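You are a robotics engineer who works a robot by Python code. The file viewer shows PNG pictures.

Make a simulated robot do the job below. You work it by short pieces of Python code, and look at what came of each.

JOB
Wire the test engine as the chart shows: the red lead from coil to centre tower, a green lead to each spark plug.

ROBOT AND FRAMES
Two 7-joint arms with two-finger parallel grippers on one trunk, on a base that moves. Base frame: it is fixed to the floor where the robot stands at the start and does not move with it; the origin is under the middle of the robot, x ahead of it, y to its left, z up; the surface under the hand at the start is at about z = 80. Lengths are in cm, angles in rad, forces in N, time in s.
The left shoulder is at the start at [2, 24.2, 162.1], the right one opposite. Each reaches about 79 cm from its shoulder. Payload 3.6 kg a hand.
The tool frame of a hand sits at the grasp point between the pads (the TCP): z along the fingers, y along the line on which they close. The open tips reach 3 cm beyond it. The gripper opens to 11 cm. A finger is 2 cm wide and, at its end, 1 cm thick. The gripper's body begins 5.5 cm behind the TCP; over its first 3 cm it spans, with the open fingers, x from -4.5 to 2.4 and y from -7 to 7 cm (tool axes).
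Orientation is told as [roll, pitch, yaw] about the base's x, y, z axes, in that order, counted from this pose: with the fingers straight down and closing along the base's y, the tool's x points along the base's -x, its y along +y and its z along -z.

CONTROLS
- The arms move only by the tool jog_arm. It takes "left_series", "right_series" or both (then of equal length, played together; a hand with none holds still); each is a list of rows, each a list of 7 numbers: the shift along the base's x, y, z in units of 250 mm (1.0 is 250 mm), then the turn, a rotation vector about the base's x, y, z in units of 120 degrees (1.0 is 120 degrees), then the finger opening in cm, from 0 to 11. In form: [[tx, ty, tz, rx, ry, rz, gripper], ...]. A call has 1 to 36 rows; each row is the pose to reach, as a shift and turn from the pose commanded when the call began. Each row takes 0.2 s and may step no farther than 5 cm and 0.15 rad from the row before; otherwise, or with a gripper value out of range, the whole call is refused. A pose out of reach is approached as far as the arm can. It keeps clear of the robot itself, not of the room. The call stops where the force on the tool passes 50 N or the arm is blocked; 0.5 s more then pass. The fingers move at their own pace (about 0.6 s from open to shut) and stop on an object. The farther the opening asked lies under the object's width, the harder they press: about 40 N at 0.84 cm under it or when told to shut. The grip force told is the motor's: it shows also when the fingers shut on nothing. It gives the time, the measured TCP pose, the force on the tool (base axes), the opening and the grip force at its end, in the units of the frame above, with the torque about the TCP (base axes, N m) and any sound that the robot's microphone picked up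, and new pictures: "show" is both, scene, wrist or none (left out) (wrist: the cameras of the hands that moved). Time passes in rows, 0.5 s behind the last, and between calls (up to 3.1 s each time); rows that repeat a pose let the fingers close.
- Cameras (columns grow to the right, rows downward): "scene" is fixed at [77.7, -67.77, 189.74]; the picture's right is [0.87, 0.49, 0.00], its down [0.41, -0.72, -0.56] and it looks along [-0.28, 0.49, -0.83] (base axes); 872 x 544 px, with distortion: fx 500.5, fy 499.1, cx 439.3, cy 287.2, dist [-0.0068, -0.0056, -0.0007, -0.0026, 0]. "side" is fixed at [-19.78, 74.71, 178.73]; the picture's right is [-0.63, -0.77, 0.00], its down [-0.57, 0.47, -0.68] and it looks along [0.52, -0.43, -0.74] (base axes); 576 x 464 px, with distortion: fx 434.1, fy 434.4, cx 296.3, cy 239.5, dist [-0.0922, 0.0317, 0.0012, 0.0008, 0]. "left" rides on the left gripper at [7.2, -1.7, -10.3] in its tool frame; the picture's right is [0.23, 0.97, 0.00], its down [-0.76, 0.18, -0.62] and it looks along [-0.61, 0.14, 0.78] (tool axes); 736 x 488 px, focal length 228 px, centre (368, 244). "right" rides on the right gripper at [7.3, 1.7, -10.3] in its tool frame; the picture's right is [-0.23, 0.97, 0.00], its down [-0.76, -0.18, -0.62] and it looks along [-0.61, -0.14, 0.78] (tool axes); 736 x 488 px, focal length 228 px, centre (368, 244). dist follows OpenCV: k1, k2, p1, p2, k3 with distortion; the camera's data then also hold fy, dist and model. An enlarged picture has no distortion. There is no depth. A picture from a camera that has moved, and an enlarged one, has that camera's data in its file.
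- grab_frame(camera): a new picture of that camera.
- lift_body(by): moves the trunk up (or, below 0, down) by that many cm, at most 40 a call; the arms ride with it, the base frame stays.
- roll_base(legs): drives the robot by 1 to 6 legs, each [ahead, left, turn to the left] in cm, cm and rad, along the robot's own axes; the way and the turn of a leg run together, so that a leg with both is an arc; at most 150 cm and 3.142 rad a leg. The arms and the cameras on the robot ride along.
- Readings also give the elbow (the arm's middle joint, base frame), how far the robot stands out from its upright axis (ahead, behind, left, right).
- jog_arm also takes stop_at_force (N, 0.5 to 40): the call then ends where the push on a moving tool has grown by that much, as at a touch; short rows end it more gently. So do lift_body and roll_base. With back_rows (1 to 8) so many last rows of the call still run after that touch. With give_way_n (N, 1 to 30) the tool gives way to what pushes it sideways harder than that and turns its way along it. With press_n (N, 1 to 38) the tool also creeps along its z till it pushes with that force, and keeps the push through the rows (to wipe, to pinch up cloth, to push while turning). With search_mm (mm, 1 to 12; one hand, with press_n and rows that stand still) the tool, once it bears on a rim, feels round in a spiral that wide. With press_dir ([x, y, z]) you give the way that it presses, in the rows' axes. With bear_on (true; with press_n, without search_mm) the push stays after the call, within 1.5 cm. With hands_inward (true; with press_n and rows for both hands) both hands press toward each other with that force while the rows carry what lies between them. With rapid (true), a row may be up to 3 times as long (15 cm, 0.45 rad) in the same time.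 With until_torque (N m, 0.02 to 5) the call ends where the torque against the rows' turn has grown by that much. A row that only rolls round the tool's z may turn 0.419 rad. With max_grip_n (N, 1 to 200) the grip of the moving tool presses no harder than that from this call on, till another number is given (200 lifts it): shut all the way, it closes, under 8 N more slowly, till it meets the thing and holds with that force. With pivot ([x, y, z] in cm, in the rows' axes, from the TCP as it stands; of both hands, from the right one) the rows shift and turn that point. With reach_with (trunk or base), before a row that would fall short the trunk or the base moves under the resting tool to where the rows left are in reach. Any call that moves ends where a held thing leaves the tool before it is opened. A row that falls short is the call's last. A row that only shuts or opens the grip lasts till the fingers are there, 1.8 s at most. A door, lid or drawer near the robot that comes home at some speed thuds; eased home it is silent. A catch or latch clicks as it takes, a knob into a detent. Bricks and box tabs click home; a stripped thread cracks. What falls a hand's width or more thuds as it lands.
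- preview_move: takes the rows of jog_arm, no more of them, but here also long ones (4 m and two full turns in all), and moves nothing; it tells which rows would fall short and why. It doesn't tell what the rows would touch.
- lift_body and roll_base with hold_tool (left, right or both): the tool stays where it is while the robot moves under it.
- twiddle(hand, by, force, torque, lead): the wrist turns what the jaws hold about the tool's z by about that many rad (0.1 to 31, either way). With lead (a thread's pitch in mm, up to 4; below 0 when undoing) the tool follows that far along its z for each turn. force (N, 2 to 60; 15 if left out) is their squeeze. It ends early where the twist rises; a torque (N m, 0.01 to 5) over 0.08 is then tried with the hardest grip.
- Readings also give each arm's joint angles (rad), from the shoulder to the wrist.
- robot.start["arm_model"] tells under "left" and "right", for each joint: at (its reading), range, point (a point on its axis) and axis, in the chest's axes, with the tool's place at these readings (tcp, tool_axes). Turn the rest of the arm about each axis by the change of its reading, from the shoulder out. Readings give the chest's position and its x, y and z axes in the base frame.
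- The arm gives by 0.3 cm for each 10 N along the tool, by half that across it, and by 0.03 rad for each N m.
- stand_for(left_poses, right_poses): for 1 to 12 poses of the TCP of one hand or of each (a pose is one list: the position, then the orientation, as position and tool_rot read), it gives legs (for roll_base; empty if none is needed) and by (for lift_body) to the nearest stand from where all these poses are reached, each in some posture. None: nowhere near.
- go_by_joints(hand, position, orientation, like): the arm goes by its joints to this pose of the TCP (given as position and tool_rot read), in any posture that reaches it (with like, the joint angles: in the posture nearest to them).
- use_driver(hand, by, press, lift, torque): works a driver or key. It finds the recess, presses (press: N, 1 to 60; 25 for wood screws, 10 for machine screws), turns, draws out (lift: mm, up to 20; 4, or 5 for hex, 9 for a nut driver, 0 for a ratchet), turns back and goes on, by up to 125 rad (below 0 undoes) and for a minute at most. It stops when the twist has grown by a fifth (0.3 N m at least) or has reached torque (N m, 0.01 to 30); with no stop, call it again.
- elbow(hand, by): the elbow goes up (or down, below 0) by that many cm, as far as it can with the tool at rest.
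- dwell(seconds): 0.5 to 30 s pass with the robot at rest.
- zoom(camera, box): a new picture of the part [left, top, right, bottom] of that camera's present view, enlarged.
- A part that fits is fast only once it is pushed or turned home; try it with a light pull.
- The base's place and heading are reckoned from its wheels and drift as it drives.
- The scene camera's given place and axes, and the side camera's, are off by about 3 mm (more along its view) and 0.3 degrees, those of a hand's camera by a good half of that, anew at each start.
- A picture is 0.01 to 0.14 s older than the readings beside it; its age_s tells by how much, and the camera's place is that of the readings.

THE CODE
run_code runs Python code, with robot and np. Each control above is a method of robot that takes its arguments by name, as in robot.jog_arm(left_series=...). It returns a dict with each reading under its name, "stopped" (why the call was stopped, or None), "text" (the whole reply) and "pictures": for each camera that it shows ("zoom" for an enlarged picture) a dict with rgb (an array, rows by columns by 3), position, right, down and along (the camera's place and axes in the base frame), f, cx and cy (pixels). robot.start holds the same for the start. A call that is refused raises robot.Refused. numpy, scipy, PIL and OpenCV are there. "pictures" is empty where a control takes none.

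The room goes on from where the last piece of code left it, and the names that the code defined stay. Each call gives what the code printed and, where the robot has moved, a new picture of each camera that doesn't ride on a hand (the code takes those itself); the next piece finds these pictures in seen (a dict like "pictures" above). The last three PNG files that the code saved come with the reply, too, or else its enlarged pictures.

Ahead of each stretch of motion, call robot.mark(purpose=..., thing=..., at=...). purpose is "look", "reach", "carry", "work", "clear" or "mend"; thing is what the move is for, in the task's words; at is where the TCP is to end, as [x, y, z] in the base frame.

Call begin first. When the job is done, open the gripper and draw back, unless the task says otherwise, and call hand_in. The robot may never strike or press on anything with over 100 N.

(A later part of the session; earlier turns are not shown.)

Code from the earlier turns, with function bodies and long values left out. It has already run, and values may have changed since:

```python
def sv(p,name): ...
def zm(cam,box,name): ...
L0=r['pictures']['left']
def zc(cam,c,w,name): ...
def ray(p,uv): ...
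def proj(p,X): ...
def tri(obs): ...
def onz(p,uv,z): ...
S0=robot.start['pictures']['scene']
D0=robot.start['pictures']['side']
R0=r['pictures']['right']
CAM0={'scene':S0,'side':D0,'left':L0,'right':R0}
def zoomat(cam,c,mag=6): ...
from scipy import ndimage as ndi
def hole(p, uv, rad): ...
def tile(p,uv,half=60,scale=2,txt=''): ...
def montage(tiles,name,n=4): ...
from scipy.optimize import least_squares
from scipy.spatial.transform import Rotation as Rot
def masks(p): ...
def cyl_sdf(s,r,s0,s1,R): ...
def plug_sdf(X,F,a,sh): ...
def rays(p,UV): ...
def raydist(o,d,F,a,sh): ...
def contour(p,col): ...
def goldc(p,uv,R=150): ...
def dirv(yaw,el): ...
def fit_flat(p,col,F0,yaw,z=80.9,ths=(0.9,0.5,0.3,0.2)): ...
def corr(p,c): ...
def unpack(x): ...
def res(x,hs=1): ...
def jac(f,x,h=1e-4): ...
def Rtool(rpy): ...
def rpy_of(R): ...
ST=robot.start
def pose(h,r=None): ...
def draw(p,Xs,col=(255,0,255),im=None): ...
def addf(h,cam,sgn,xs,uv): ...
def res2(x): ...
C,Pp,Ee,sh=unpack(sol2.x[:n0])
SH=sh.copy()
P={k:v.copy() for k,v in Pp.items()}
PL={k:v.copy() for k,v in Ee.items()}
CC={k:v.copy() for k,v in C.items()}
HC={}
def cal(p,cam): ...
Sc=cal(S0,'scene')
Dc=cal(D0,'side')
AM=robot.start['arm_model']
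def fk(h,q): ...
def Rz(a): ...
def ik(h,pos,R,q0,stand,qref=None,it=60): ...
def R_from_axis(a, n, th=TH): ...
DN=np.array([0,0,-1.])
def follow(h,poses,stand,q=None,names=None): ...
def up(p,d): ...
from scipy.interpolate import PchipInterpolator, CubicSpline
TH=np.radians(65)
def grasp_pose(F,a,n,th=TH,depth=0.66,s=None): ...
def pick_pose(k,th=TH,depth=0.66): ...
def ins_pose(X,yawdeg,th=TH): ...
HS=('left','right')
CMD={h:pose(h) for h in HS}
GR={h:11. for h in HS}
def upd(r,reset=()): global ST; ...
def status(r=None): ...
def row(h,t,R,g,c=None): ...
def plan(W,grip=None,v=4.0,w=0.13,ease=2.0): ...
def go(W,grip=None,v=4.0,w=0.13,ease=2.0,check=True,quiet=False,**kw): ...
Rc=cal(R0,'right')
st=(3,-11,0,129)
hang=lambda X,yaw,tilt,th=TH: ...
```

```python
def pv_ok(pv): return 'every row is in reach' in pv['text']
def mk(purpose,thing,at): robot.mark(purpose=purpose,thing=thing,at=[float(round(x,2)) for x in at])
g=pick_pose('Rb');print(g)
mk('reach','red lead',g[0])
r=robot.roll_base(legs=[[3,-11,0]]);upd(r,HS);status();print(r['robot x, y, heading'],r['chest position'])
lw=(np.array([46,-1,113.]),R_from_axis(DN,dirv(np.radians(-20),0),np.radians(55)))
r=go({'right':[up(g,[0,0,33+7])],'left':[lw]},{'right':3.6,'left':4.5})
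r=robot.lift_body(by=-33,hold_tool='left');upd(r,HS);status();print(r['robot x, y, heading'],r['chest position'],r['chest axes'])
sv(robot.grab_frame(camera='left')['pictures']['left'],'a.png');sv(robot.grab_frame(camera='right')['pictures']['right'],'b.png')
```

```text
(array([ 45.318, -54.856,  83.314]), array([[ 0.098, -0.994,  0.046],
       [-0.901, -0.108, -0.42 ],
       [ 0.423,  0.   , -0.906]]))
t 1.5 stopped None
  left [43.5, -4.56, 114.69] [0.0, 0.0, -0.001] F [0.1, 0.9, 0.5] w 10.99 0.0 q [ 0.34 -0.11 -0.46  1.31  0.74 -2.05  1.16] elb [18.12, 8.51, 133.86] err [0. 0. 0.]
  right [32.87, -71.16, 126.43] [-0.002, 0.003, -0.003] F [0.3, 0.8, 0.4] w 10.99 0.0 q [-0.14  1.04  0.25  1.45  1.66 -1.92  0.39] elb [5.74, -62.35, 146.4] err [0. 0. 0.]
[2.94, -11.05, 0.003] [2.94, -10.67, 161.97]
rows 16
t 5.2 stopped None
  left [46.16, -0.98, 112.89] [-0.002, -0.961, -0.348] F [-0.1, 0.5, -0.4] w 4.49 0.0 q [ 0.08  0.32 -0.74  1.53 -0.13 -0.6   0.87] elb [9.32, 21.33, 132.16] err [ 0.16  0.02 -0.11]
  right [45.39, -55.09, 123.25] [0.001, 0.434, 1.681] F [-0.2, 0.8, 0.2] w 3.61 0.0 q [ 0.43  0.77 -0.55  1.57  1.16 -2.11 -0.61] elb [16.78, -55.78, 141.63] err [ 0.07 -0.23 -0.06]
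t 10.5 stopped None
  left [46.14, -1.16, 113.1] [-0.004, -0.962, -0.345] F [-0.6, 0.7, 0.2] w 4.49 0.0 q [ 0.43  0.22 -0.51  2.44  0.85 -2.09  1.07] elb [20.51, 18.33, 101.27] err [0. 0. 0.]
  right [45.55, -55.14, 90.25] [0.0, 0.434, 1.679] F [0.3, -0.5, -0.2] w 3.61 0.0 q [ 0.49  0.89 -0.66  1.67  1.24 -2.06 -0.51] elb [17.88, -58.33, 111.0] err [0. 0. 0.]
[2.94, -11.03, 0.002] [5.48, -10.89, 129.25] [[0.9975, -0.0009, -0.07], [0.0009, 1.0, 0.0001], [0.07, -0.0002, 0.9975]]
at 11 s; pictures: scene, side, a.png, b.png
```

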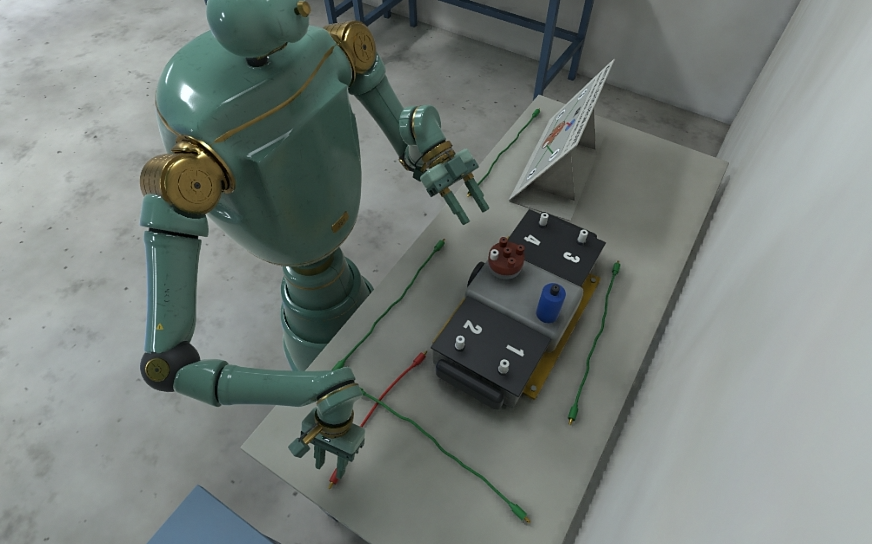

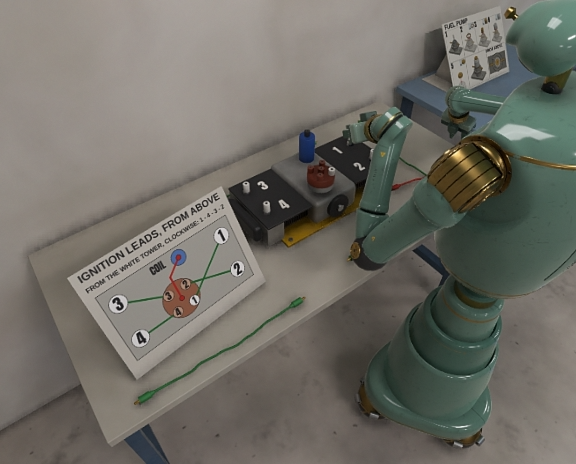

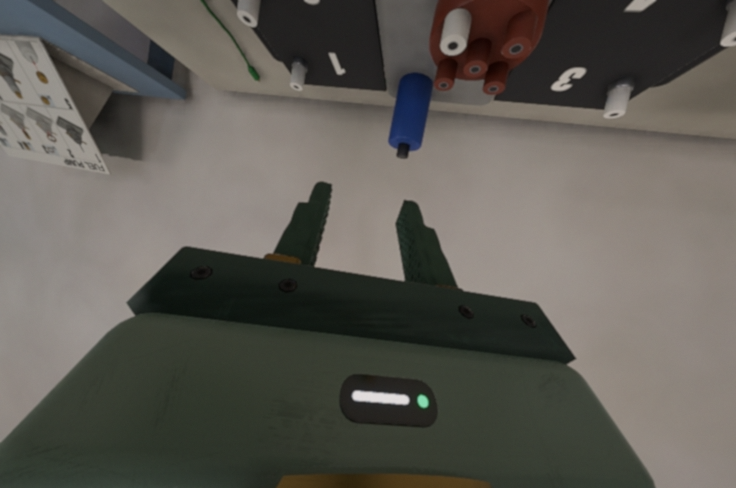

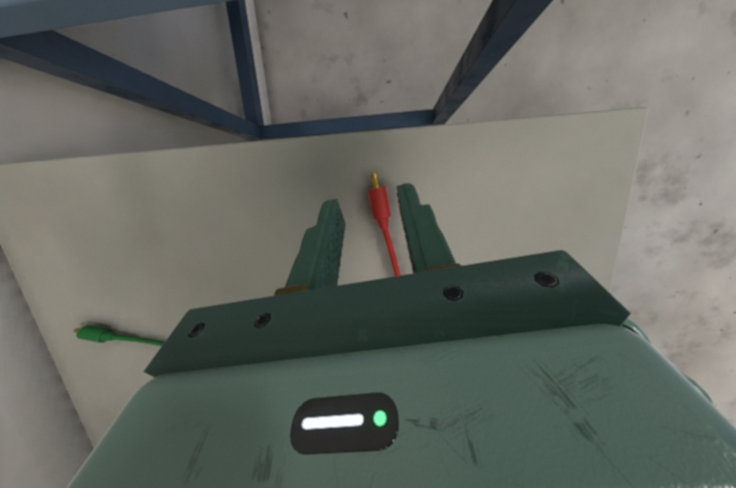

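```python
def grab(cam): return robot.grab_frame(camera=cam)['pictures'][cam]
for h in HS:
    p=grab(h);t,R=pose(h);print(R.T@(p['position']-t),R.T@p['right'],R.T@p['down'],R.T@p['along'])
    tc,Rc_,_,_=fk(h,ST[h+'_joint angles']);A=np.array(ST['chest axes']).T;print('fk',A@tc+ST['chest position'],t)
def look(cam,X,mag=6):
    p=cal(grab(cam),cam) if cam in HS else cal(CAM0[cam],cam)
    return cal(zoomat(cam,proj(p,X),mag),cam)
def fit_plug(ps,col,F0,a0,ths=(0.8,0.4,0.2,0.12),smin=-3.7,prior=None,free_shape=False):
    a0=np.array(a0,float);a0/=np.linalg.norm(a0);e1=np.cross(a0,[0.3,0.5,0.8]);e1/=np.linalg.norm(e1);e2=np.cross(a0,e1)
    def A(x): a=a0+x[3]*e1+x[4]*e2;return a/np.linalg.norm(a)
    RS=[rays(p,contour(p,col)) for p in ps];x=np.r_[F0,0,0]
    if free_shape:x=np.r_[x,SH]
    shp=(lambda x:x[5:]) if free_shape else (lambda x:SH)
    for th in ths:
        sel=[]
        for o,d in RS:
            d=d[np.linalg.norm(np.cross(d,x[:3]-1.2*A(x)-o),axis=1)<4]
            v,s=raydist(o,d,x[:3],A(x),shp(x));idx=np.nonzero((abs(v)<th)&(s>smin))[0];sel.append((o,d[idx[::max(1,len(idx)//150)]]))
        def f(x):
            r=[raydist(o,d,x[:3],A(x),shp(x))[0] for o,d in sel if len(d)]+[(x[:3]-F0)*0.01,x[3:5]*0.02]
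            if prior: r.append(np.atleast_1d(prior(x[:3],A(x))))
            return np.concatenate(r)
        so=least_squares(f,x,jac=lambda x:jac(f,x,1e-3),loss='cauchy',f_scale=th/4,max_nfev=25);x=so.x
    print('  fit n',[len(d) for o,d in sel],'med',np.round(np.median(abs(so.fun)),3),x[5:])
    return x[:3],A(x)
def show_plug(p,F,a,name=None):
    e1=np.cross(a,[0.3,0.5,0.8]);e1/=np.linalg.norm(e1);e2=np.cross(a,e1)
    Xs=[F+s*a+r*(np.cos(t)*e1+np.sin(t)*e2) for s,r in((0,SH[0]),(-SH[1],SH[0]),(-SH[1]-SH[4],SH[6])) for t in np.linspace(0,6.28,17)]+[F+SH[3]*a]
    im=draw(p,Xs,(0,255,255))
    if name:im.save(name)
    return im
e=PL['Rb'];a=dirv(e[3],0);p=look('right',e[:3]-1.2*a,5)
F,a1=fit_plug([p],'R',e[:3],a);print(F,a1,e[:3],a);show_plug(p,F,a1,'a.png')
F,a1=fit_plug([p],'R',e[:3],a,prior=lambda F,a:np.repeat([F[2]-80.8,a[2]],30),free_shape=True);print(F,a1)
pl=look('left',P['TC'],4);sv(pl,'b.png')
for k in('T1','T2','T3','T4','TC'):
    uv=proj(pl,P[k]);print(k,uv)
```

```text
[  7.263  -1.583 -10.395] [ 0.228  0.974 -0.001] [-0.762  0.178 -0.623] [-0.606  0.142  0.783]
fk [ 46.091  -0.914 113.079] [ 46.14  -1.16 113.1 ]
[  7.294   1.7   -10.22 ] [-0.227  0.974 -0.002] [-0.762 -0.179 -0.622] [-0.607 -0.14   0.783]
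fk [ 45.425 -54.986  90.422] [ 45.55 -55.14  90.25]
  fit n [157] med 0.005 []
[ 45.505 -57.617  80.989] [ 0.105 -0.994  0.039] [ 45.599 -57.435  80.832] [ 0.108 -0.994  0.   ]
  fit n [156] med 0.002 [0.839 2.782 0.275 1.407 1.001 0.61  0.384]
[ 45.518 -57.629  80.8  ] [ 0.108 -0.994 -0.   ]
T1 [278.575 146.776]
T2 [241.807 307.96 ]
T3 [441.369 323.93 ]
T4 [533.322 159.997]
TC [367.837 243.891]
at 11 s; pictures: a.png, b.png
```

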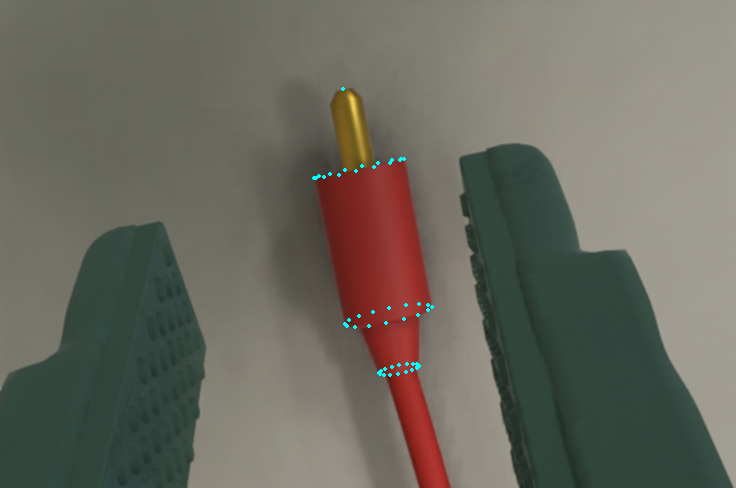

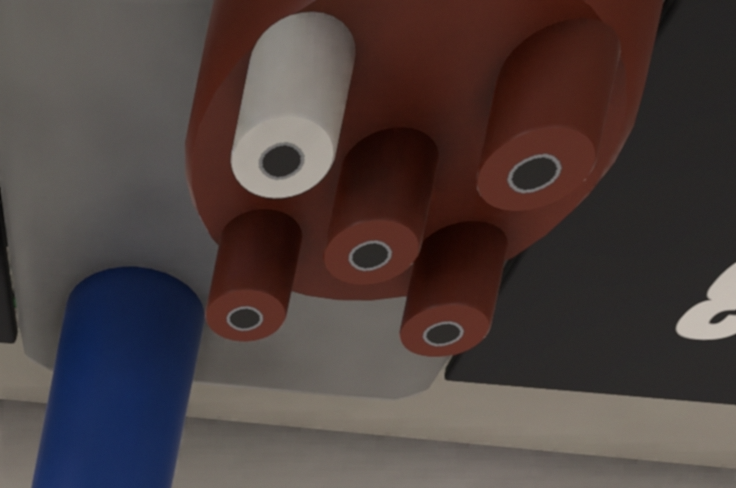

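```python
MT={}
for h,p in(('left',L0),('right',R0)):
    t,R=pose(h,robot.start);p=cal(p,h);MT[h]=(R.T@(p['position']-t),Rot.from_matrix(R.T@np.c_[p['right'],p['down'],p['along']]).as_matrix())
def est(h,p=None):
    p=p or cal(grab(h),h);R=Rot.from_matrix(np.c_[p['right'],p['down'],p['along']]@MT[h][1].T).as_matrix()
    return p['position']-R@MT[h][0],R
def cmp(h):
    t,R=est(h);t2,R2=pose(h);c=CMD[h]
    print(h,'cam-cmd',t-c[0],Rot.from_matrix(R@c[1].T).as_rotvec(),'read-cmd',t2-c[0],Rot.from_matrix(R2@c[1].T).as_rotvec())
def contour(p,col):
    g,r,y=masks(p);m=(r if col=='R' else g)|y
    m=ndi.binary_fill_holes(ndi.binary_closing(m,iterations=2));m=ndi.binary_opening(m,iterations=1)
    ys,xs=np.nonzero(m[:,1:]!=m[:,:-1]);A=np.c_[xs+.5,ys]
    ys,xs=np.nonzero(m[1:]!=m[:-1]);B=np.c_[xs,ys+.5]
    U=np.r_[A,B];H,W=m.shape;U=U[(U[:,0]>6)&(U[:,0]<W-7)&(U[:,1]>6)&(U[:,1]<H-7)]
    gy,gx=np.gradient(ndi.gaussian_filter(m.astype(float),2.5));N=-np.c_[ndi.map_coordinates(gx,U[:,::-1].T,order=1),ndi.map_coordinates(gy,U[:,::-1].T,order=1)];N/=np.linalg.norm(N,axis=1)[:,None]+1e-9
    rgb=np.asarray(p['rgb']).astype(float);o=np.linspace(-3,3,25)
    for it in range(2):
        Q=U[:,None,:]+N[:,None,:]*o[:,None]
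        V=np.stack([ndi.map_coordinates(rgb[...,c],[Q[...,1],Q[...,0]],order=1,mode='nearest') for c in range(3)],-1)
        ci=V[:,:3].mean(1);co=V[:,-3:].mean(1);dd=ci-co
        f=((V-co[:,None])*dd[:,None]).sum(-1)/((dd*dd).sum(-1)[:,None]+1e-6)
        U=U+N*np.clip((np.clip(f,-.2,1.2).mean(1)-.5)*6.25,-1.5,1.5)[:,None]
    return U
pA=look('right',e[:3]-1.2*a,5)
F,a1=fit_plug([pA],'R',e[:3],a,prior=lambda F,a:np.repeat([F[2]-80.8,a[2]],30),free_shape=True);print(F,a1)
for h in HS: cmp(h);CMD[h]=est(h)
g=grasp_pose(F,dirv(np.arctan2(a1[1],a1[0]),0),DN)
go({'right':[up(g,[0,0,0.8])]},v=2.5);cmp('right')
pB=look('right',F-1.2*a,4)
F2,a2=fit_plug([pB],'R',F,a,prior=lambda F,a:np.repeat([F[2]-80.8,a[2]],30),free_shape=True);print(F2,a2)
F2,a2=fit_plug([pA,pB],'R',F,a,prior=lambda F,a:np.repeat([a[2]],30),free_shape=True);print(F2,a2)
show_plug(pB,F2,a2,'a.png');sv(look('scene',F),'b.png')
```

```text
fit n [156] med 0.001 [0.838 2.785 0.285 1.427 2.348 0.595 0.116]
[ 45.516 -57.628  80.8  ] [ 0.107 -0.994  0.   ]
left cam-cmd [0.191 0.214 0.132] [0.    0.001 0.004] read-cmd [0. 0. 0.] [0. 0. 0.]
right cam-cmd [ 0.001 -0.192  0.033] [-0.003  0.002 -0.001] read-cmd [0. 0. 0.] [0. 0. 0.]
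rows 5
t 11.9 stopped None
  left [46.12, -1.12, 113.0] [-0.004, -0.962, -0.345] F [0.1, 0.5, -0.6] w 4.49 0.1 q [ 0.43  0.22 -0.51  2.44  0.85 -2.09  1.07] elb [20.72, 18.5, 101.13] err [-0.21 -0.17 -0.23]
  right [45.14, -54.89, 83.89] [0.001, 0.434, 1.679] F [0.4, -0.2, -1.0] w 3.61 0.0 q [ 0.46  0.81 -0.72  1.51  1.05 -1.84 -0.61] elb [17.92, -56.54, 108.73] err [-0.1   0.16 -0.19]
right cam-cmd [ 0.034  0.139 -0.048] [-0.     0.002 -0.001] read-cmd [-0.097  0.158 -0.192] [0.002 0.001 0.   ]
  fit n [176] med 0.002 [ 0.839  2.793  0.288  1.45  46.149  0.583 -8.173]
[ 45.539 -57.555  80.8  ] [ 0.108 -0.994  0.001]
  fit n [162, 151] med 0.004 [0.813 2.659 0.279 1.43  1.013 0.571 0.375]
[ 45.478 -57.564  81.394] [ 0.107 -0.994 -0.   ]
at 12 s; pictures: scene, side, a.png, b.png
```

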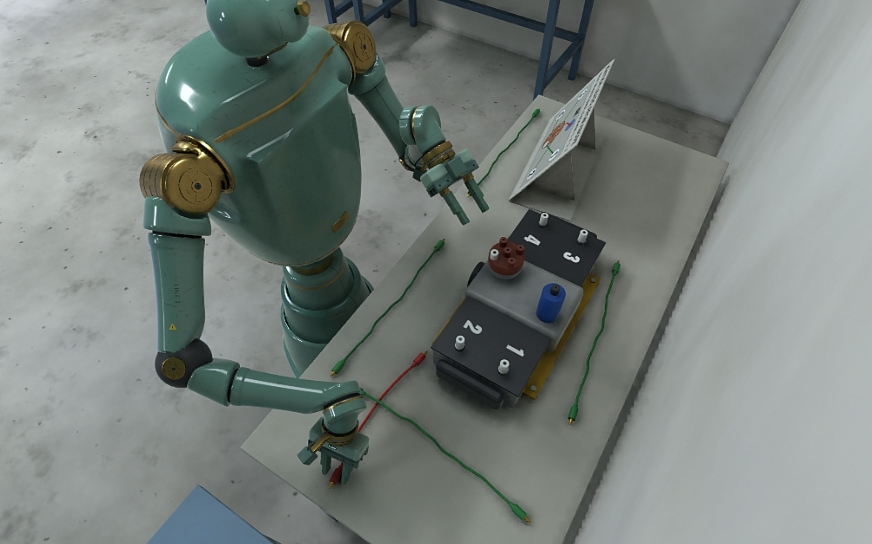

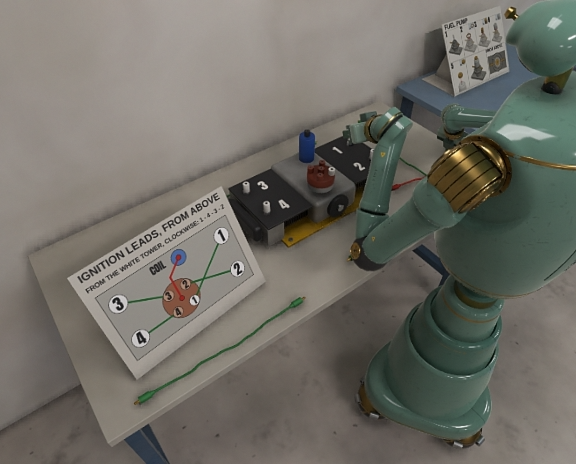

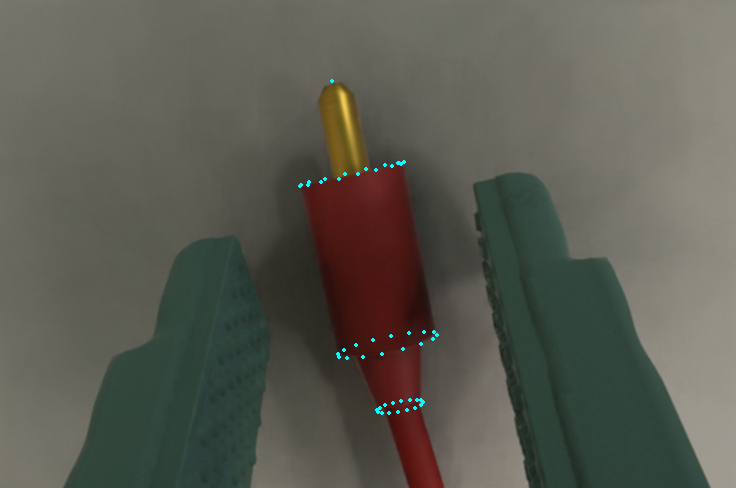

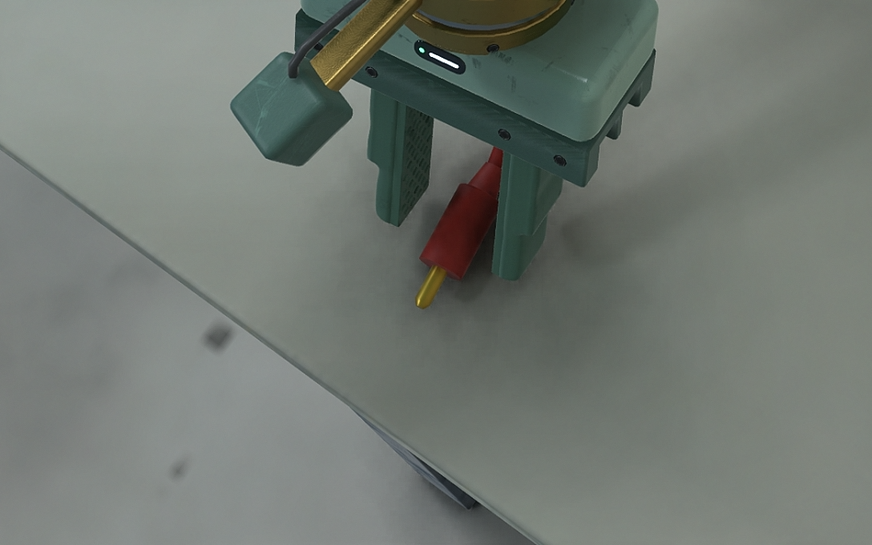

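```python
SH=np.array([0.84,2.8,0.288,1.44,1.0,0.6,0.385])
def hcam(h,p,c=None):
    t,R=c or CMD[h];q=dict(p);q['position']=t+R@MT[h][0];M=R@MT[h][1]
    q['right'],q['down'],q['along']=M.T;return q
def hlook(h,X,mag=4):
    p=hcam(h,CAM0[h]);return hcam(h,zoomat(h,proj(p,X),mag))
LOG={h:[] for h in HS}
def logb():
    for h in HS:
        LOG[h]+=[pose(h)[0]-CMD[h][0],est(h)[0]-CMD[h][0]]
def grip(h,w,n=1,**kw):
    r=robot.jog_arm(**{h+'_series':[[0,0,0,0,0,0,w]]*n},**kw);upd(r);GR[h]=w;status();return r
logb()
p=hlook('right',F-1.2*a);F,a1=fit_plug([p],'R',F,a,prior=lambda F,a:np.repeat([a[2]],30));print(F,a1)
g=grasp_pose(F,dirv(np.arctan2(a1[1],a1[0]),0),DN,depth=0.7)
go({'right':[g]},v=1);logb()
if ST['right_force'][2]<3: grip('right',0)
p=hlook('right',F-1.2*a);F2,a2=fit_plug([p],'R',F,a,ths=(0.3,0.15,0.08));print(F2,a2);show_plug(p,F2,a2,'a.png');sv(look('scene',F),'b.png')
```

```text
fit n [177] med 0.002 []
[ 45.518 -57.698  80.83 ] [ 0.109 -0.994  0.002]
rows 2
t 12.7 stopped None
  left [46.12, -1.12, 112.98] [-0.004, -0.962, -0.345] F [0.2, 0.8, -0.7] w 4.49 0.1 q [ 0.43  0.22 -0.51  2.44  0.85 -2.09  1.07] elb [20.72, 18.5, 101.13] err [-0.21 -0.17 -0.25]
  right [45.28, -54.93, 83.12] [0.001, 0.434, 1.679] F [0.1, 0.8, 0.5] w 3.61 0.0 q [ 0.45  0.8  -0.73  1.49  1.03 -1.82 -0.63] elb [17.98, -56.24, 108.5] err [ 0.05  0.19 -0.15]
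t 13.2 stopped None
  left [46.11, -1.11, 112.98] [-0.004, -0.962, -0.345] F [0.1, 0.3, -0.2] w 4.49 0.0 q [ 0.43  0.22 -0.51  2.44  0.85 -2.09  1.07] elb [20.72, 18.5, 101.13] err [-0.22 -0.16 -0.25]
  right [45.24, -54.98, 83.1] [0.001, 0.434, 1.679] F [-0.9, -0.3, 1.8] w 1.56 39.6 q [ 0.45  0.8  -0.73  1.49  1.03 -1.81 -0.63] elb [17.98, -56.24, 108.5] err [ 0.01  0.14 -0.17]
  fit n [169] med 0.004 []
[ 45.532 -57.674  80.82 ] [ 0.107 -0.994  0.026]
at 13 s; pictures: scene, side, a.png, b.png
```

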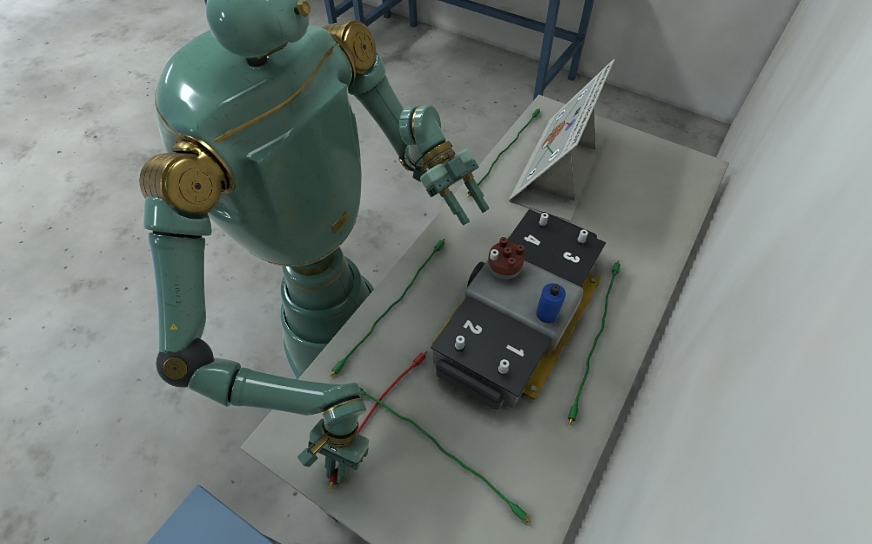

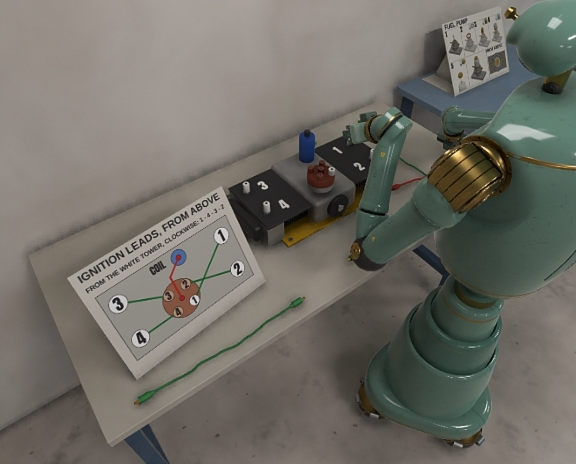

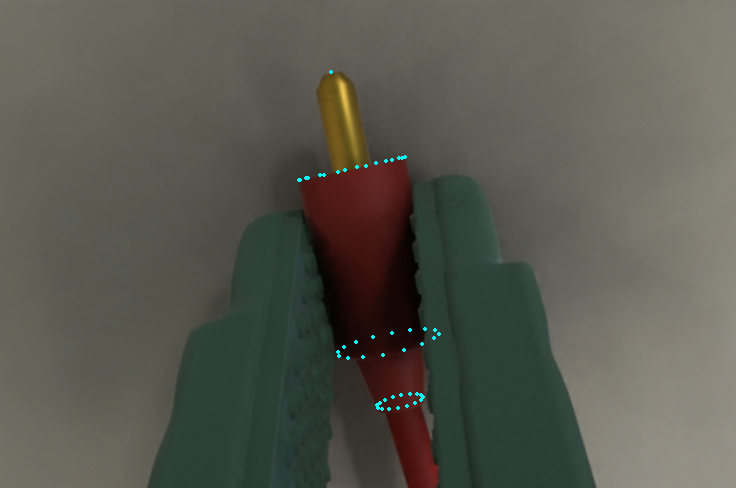

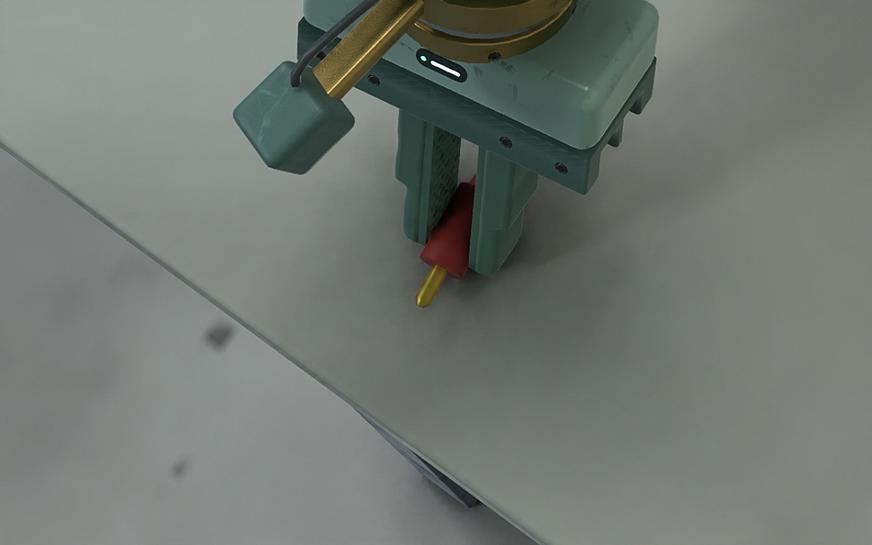

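```python
INH={}
def set_inh(h,F,a): t,R=CMD[h];INH[h]=(R.T@(F-t),R.T@a);print('in hand',h,INH[h],np.degrees(np.arctan2(INH[h][1][0],INH[h][1][2])))
set_inh('right',F2,a1)
def hold_pose(h,F,a,n):
    Ft,at=INH[h];nt=np.array([0,0,1.])-at*at[2];nt/=np.linalg.norm(nt)
    a=np.array(a,float);a/=np.linalg.norm(a);n=np.array(n,float);n=n-a*(n@a);n/=np.linalg.norm(n)
    R=np.c_[a,n,np.cross(a,n)]@np.c_[at,nt,np.cross(at,nt)].T
    return np.array(F,float)-R@Ft,R
W=[hold_pose('right',[45.8,-61,84],a1,DN),hold_pose('right',[46,-76,94],[0.1,-1,0.1],[0.5,0,-1])]
mk('carry','red lead',W[-1][0])
go({'right':W},v=2.2);logb()
sv(robot.zoom(camera='scene',box=[200,330,500,530])['pictures']['zoom'],'a.png')
```

```text
in hand right (array([ 1.295, -0.016,  3.308]), array([ 0.907, -0.   ,  0.421])) 65.12656995210047
rows 13
t 16.3 stopped None
  left [46.13, -1.13, 112.97] [-0.002, -0.962, -0.345] F [0.3, -0.7, -0.5] w 4.49 0.1 q [ 0.43  0.22 -0.51  2.44  0.85 -2.09  1.07] elb [20.72, 18.5, 101.13] err [-0.2  -0.18 -0.26]
  right [44.49, -73.12, 95.84] [-0.519, 0.481, 1.468] F [0.6, 0.5, 0.2] w 1.56 39.8 q [ 0.08  1.44 -0.48  1.66  0.86 -0.97 -0.72] elb [10.16, -65.99, 123.41] err [-0.13  0.23 -0.09]
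at 17 s; pictures: scene, side, a.png
```

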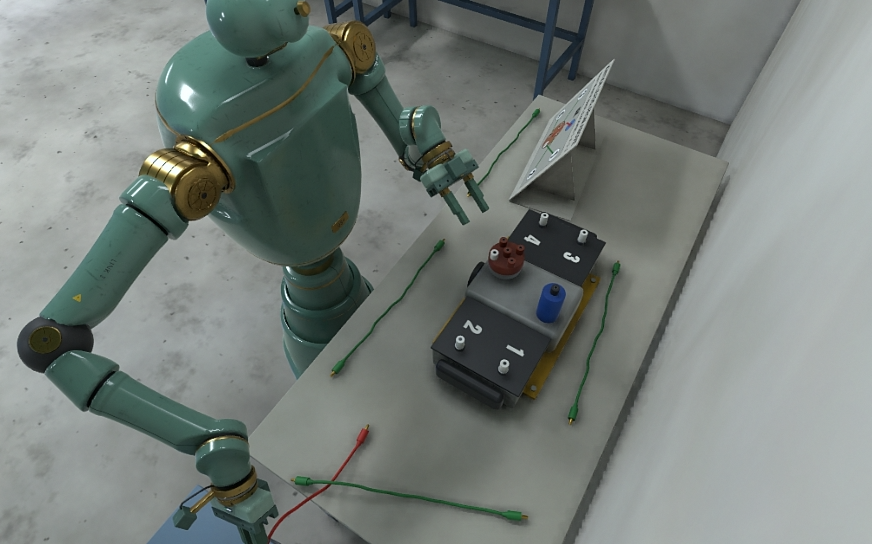

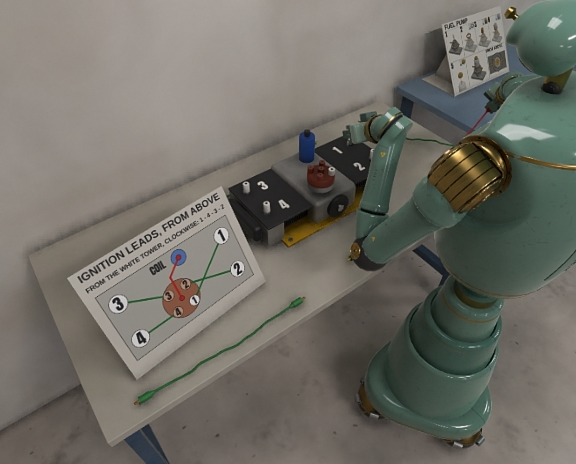

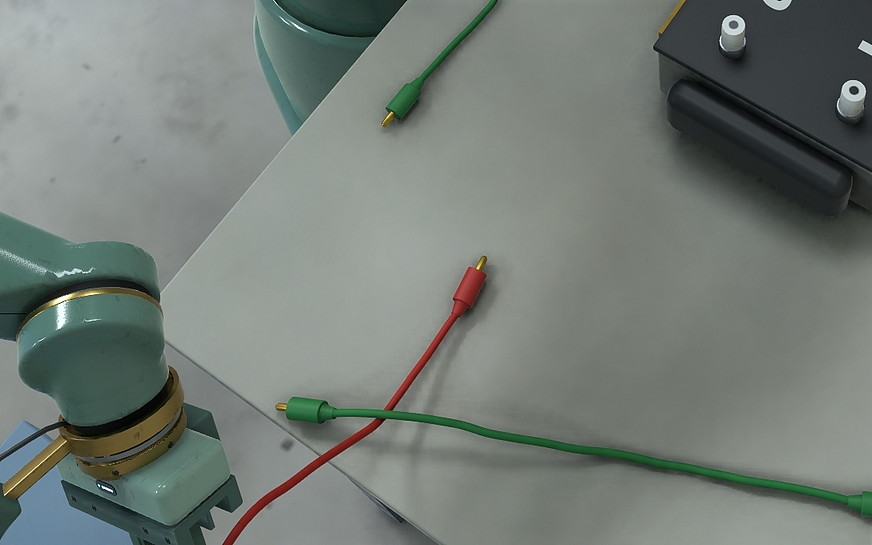

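```python
W=[hold_pose('right',[46,-66,101],[0.1,-1,0.35],[1,0,-0.7]),hold_pose('right',[46,-54,110],[0.1,-1,0.4],[1,0,-0.3])]
mk('carry','red lead',W[-1][0])
go({'right':W},v=2.0);logb()
sv(robot.zoom(camera='scene',box=[200,330,500,530])['pictures']['zoom'],'a.png')
sv(robot.zoom(camera='side',box=[380,40,560,200])['pictures']['zoom'],'b.png')
```

```text
rows 15
t 20.6 stopped None
  left [46.11, -1.13, 112.98] [-0.004, -0.961, -0.346] F [-0.5, 0.0, 0.3] w 4.49 0.1 q [ 0.43  0.22 -0.51  2.44  0.85 -2.09  1.07] elb [20.72, 18.5, 101.13] err [-0.22 -0.18 -0.25]
  right [43.23, -51.37, 109.54] [-1.454, 0.471, 1.206] F [-0.8, -1.5, -1.3] w 1.56 40.2 q [-0.09  1.34 -0.52  2.42 -0.12 -1.64  0.24] elb [8.55, -65.04, 120.26] err [-0.17  0.22 -0.19]
at 23 s; pictures: scene, side, a.png, b.png
```

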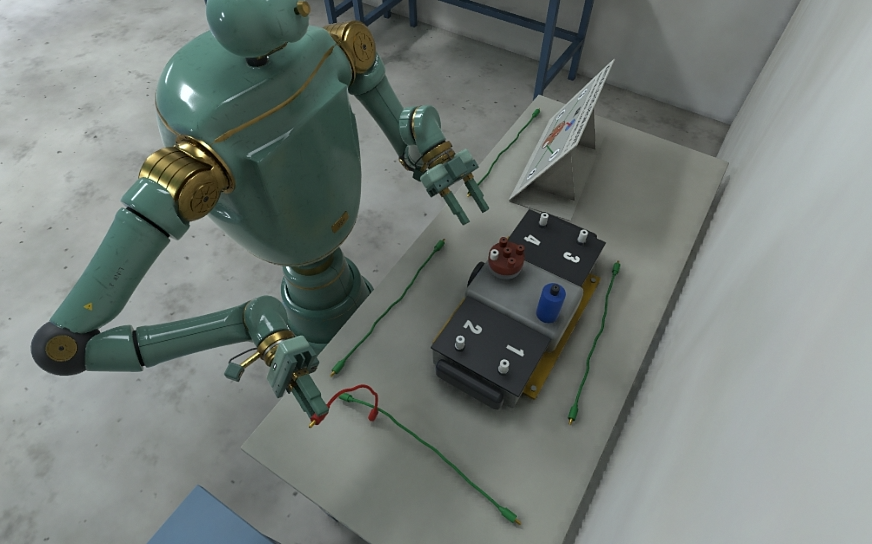

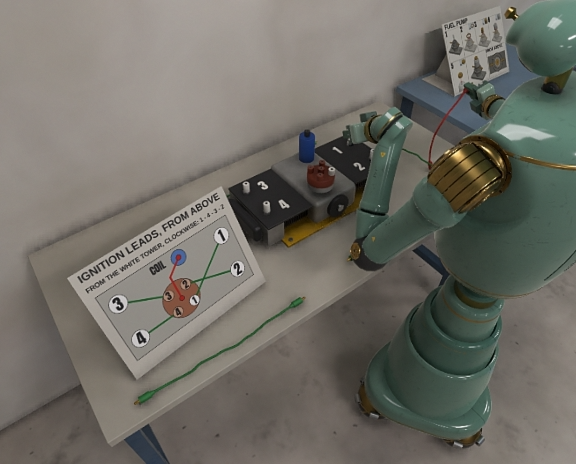

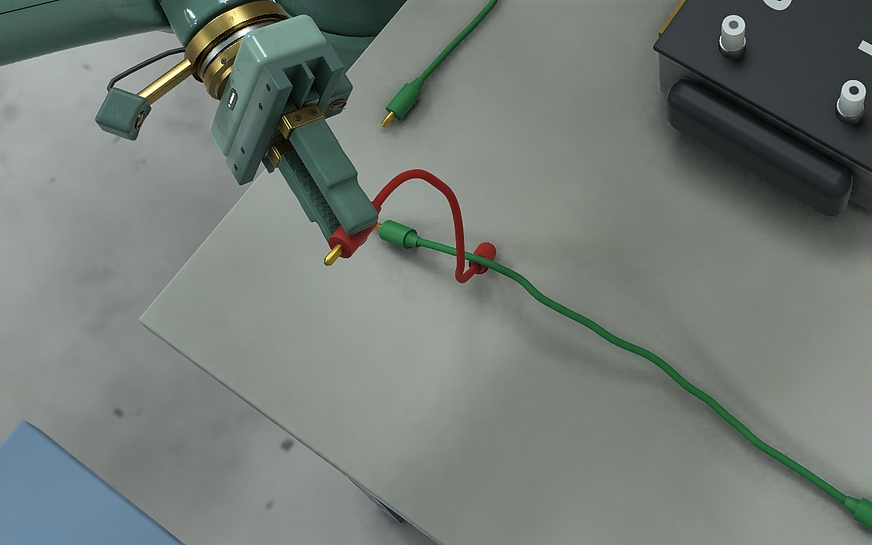

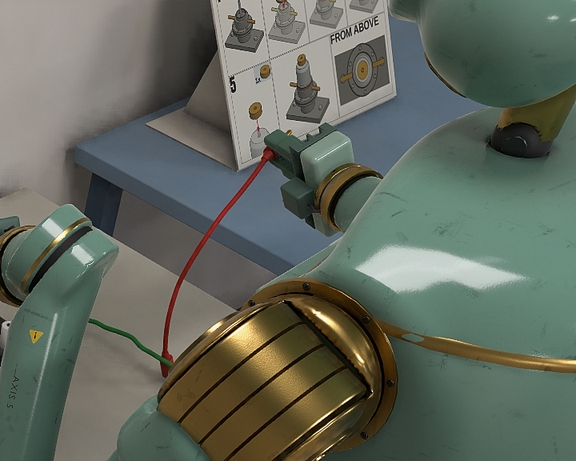

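```python
X=np.array([46,-43,83.]);p1=look('scene',X);p2=look('side',X);sv(p1,'a.png');sv(p2,'b.png');sv(grab('left'),'c.png')
```

```text
at 23 s; pictures: a.png, b.png, c.png
```

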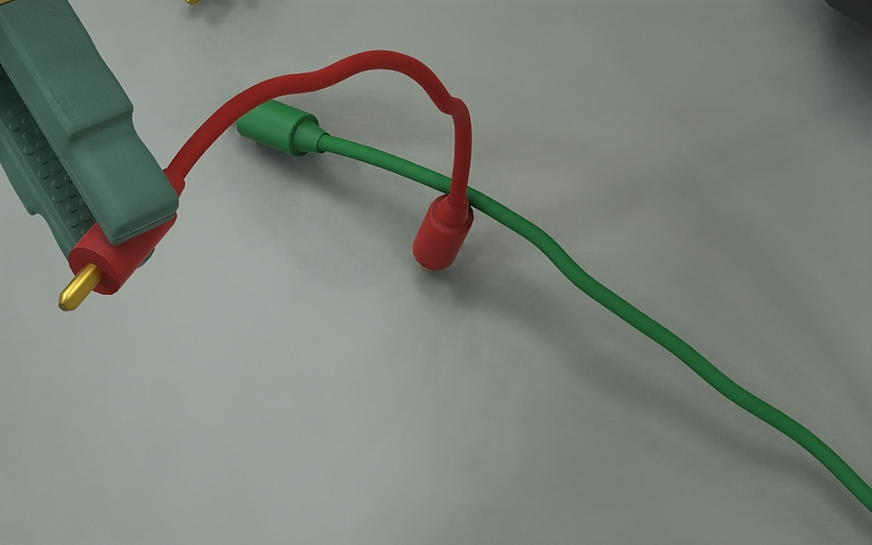

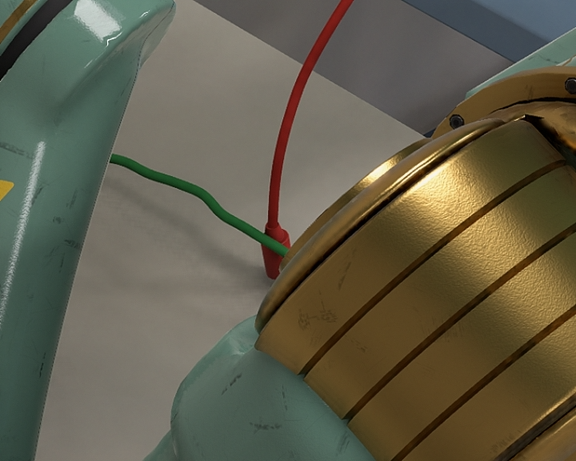

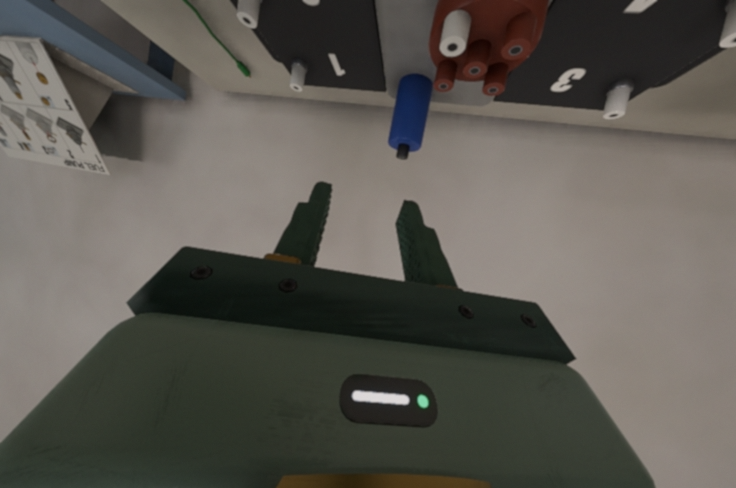

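```python
W=[hold_pose('right',[49,-45,111],[0.25,-1,0.3],[1,0,-0.35]),hold_pose('right',[51,-43,117],[0.3,-1,0.25],[1,0,-0.3])]
mk('carry','red lead',W[-1][0])
go({'right':W},v=2.0);logb()
sv(look('scene',X,3),'a.png');sv(look('side',X,3),'b.png')
```

```text
right hand would fall short: row 9, 10, 11 (row 9: joint 4 at its end (1 is at the shoulder); short by 0.9 cm and 0.017 rad; the last pose is in reach with the trunk moved by 5.0 cm; with reach_with the robot looks for a place from which the rows are in reach)
Traceback (most recent call last):
  File "code23", line 3, in <module>
    go({'right':W},v=2.0);logb()
    ~~^^^^^^^^^^^^^^^^^^^
  File "code15", line 45, in go
    if not pv_ok(pv): print(pv['text']);raise RuntimeError('preview')
                                        ^^^^^^^^^^^^^^^^^^^^^^^^^^^^^
RuntimeError: preview
at 23 s; pictures: scene, side
```

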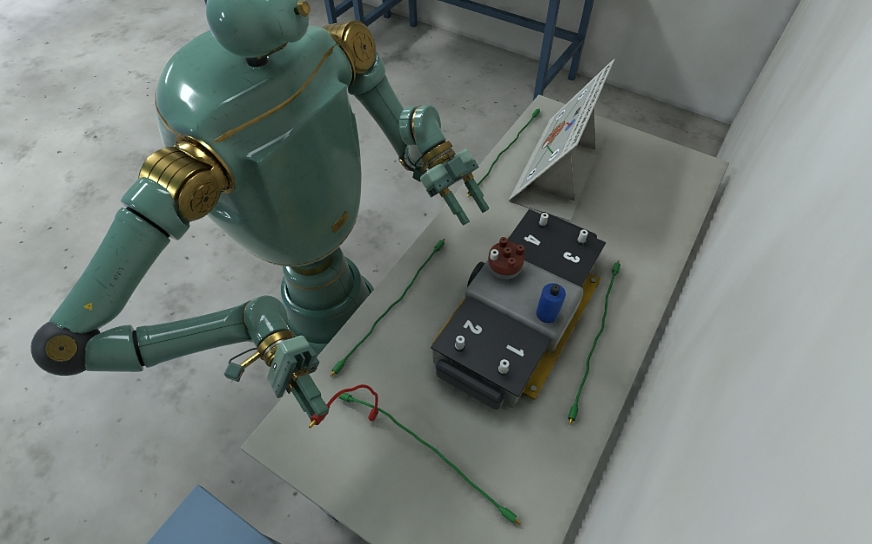

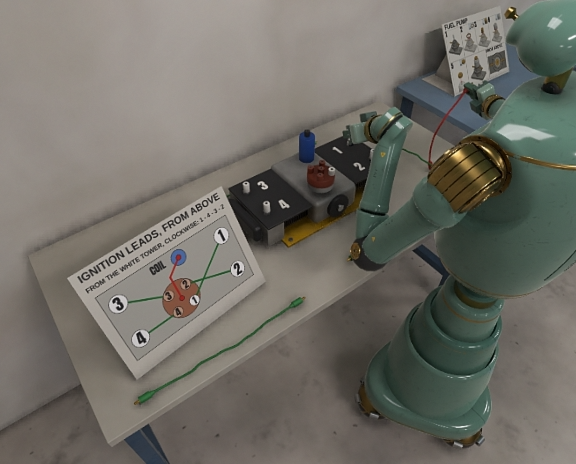

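```python
W=[hold_pose('right',[50,-45,111],[0.2,-1,0.3],[1,0,-0.45]),hold_pose('right',[54,-43,117],[0.25,-1,0.25],[1,0,-0.45])]
mk('carry','red lead',W[-1][0])
go({'right':W},v=2.0);logb()
```

```text
rows 11
t 25.3 stopped None
  left [46.13, -1.12, 112.98] [-0.004, -0.961, -0.346] F [0.0, 0.0, -0.4] w 4.49 0.0 q [ 0.43  0.21 -0.51  2.44  0.85 -2.1   1.07] elb [20.81, 18.26, 100.83] err [-0.2  -0.17 -0.25]
  right [51.23, -40.6, 117.34] [-1.237, 0.415, 1.393] F [-0.3, 0.0, -0.3] w 1.56 40.1 q [ 0.52  0.79 -0.52  2.41  0.52 -1.94 -0.36] elb [19.65, -56.46, 109.35] err [ 0.03  0.26 -0.13]
at 26 s; pictures: scene, side
```

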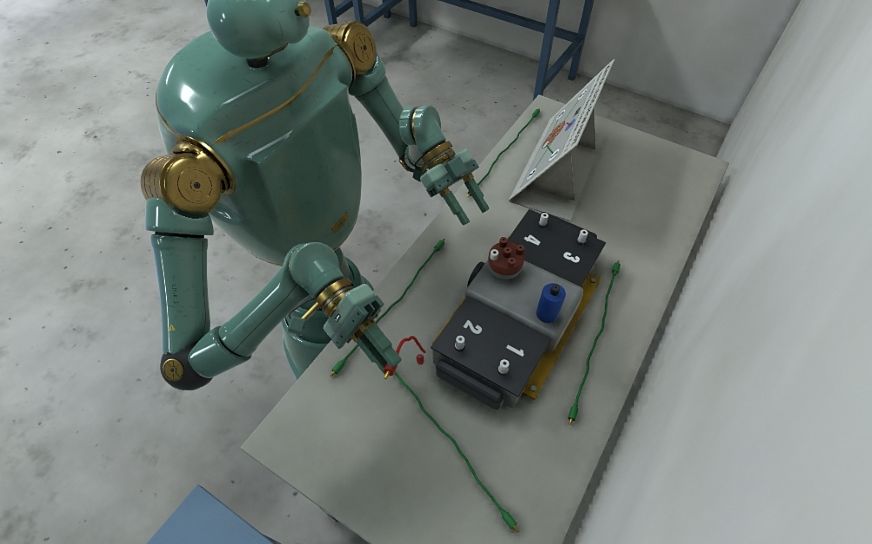

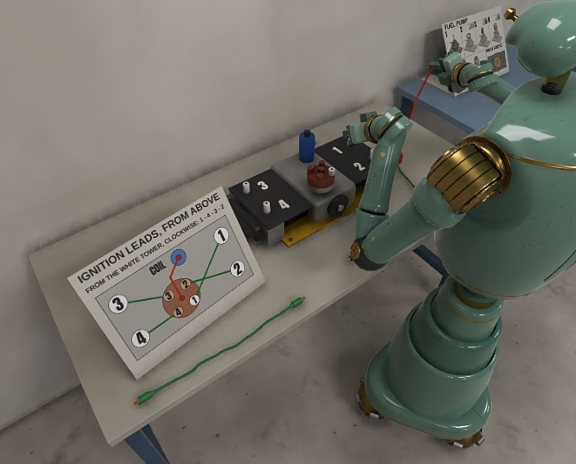

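```python
X,e_=tri([(Sc,(421,360)),(Dc,(401,159))]);print(X,e_)
p1=look('scene',X);p2=look('side',X);sv(p1,'a.png');sv(p2,'b.png')
F,a=fit_plug([p1,p2],'R',X+1.4*DN,DN);print(F,a)
```

```text
[ 49.282 -27.756  89.707] [0.2771768802621826, 0.2771768802622007]
  fit n [206, 8] med 0.006 []
[ 49.268 -27.407  87.336] [-0.064  0.122 -0.99 ]
at 31 s; pictures: a.png, b.png
```

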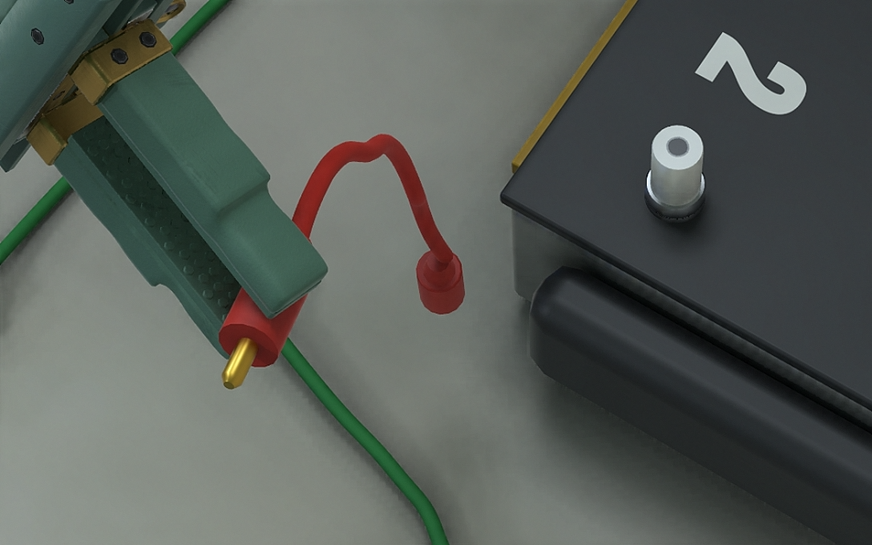

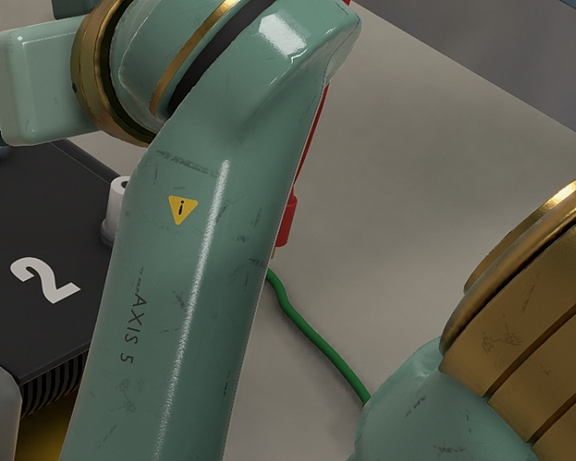

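```python
W=[hold_pose('right',[56,-40,126],[0.25,-1,0.22],[1,0,-0.3]),hold_pose('right',[59.5,-27.5,133.5],[0.25,-1,0.2],[1,0,-0.1])]
lg=ins_pose(np.array([55,-12,104])-7*dirv(np.radians(-25),0),-25)
def mid(a,b,s=0.5): return (a[0]+(b[0]-a[0])*s,Rot.from_rotvec(Rot.from_matrix(b[1]@a[1].T).as_rotvec()*s).as_matrix()@a[1])
mk('carry','red lead',W[-1][0])
go({'right':W,'left':[mid(CMD['left'],lg,0.4),lg]},v=2.6,ease=5);logb()
```

```text
rows 15
t 34.8 stopped None
  left [46.31, -8.01, 106.19] [0.012, -1.136, -0.447] F [0.2, -0.2, -0.6] w 4.49 0.0 q [ 0.32  0.3  -0.8   2.27  0.28 -1.42  0.93] elb [16.87, 20.25, 99.99] err [-0.1  -0.02 -0.4 ]
  right [56.58, -25.47, 133.28] [-1.521, 0.242, 1.376] F [0.3, 0.6, 0.2] w 1.56 40.3 q [ 1.05  0.27 -0.74  2.15  0.41 -2.13 -0.32] elb [34.27, -41.89, 113.64] err [ 0.07  0.11 -0.07]
at 35 s; pictures: scene, side
```

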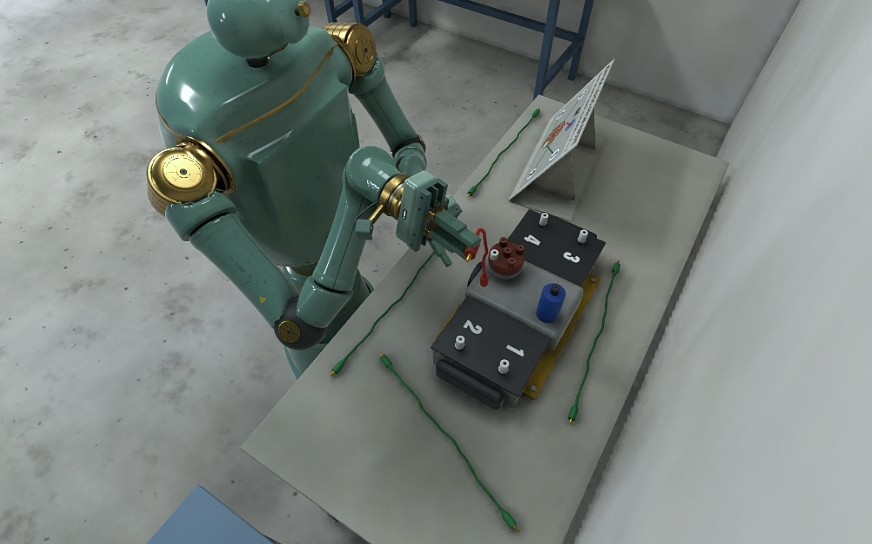

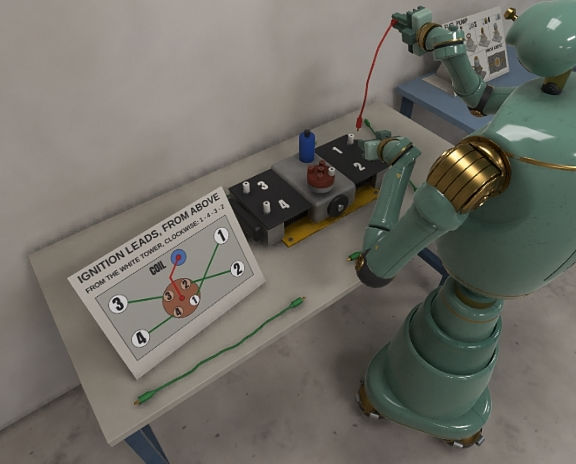

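```python
X=np.array([55,-12,105.4]);sv(grab('left'),'a.png');sv(look('scene',X,4),'b.png');sv(look('side',X,4),'c.png')
```

```text
at 35 s; pictures: a.png, b.png, c.png
```

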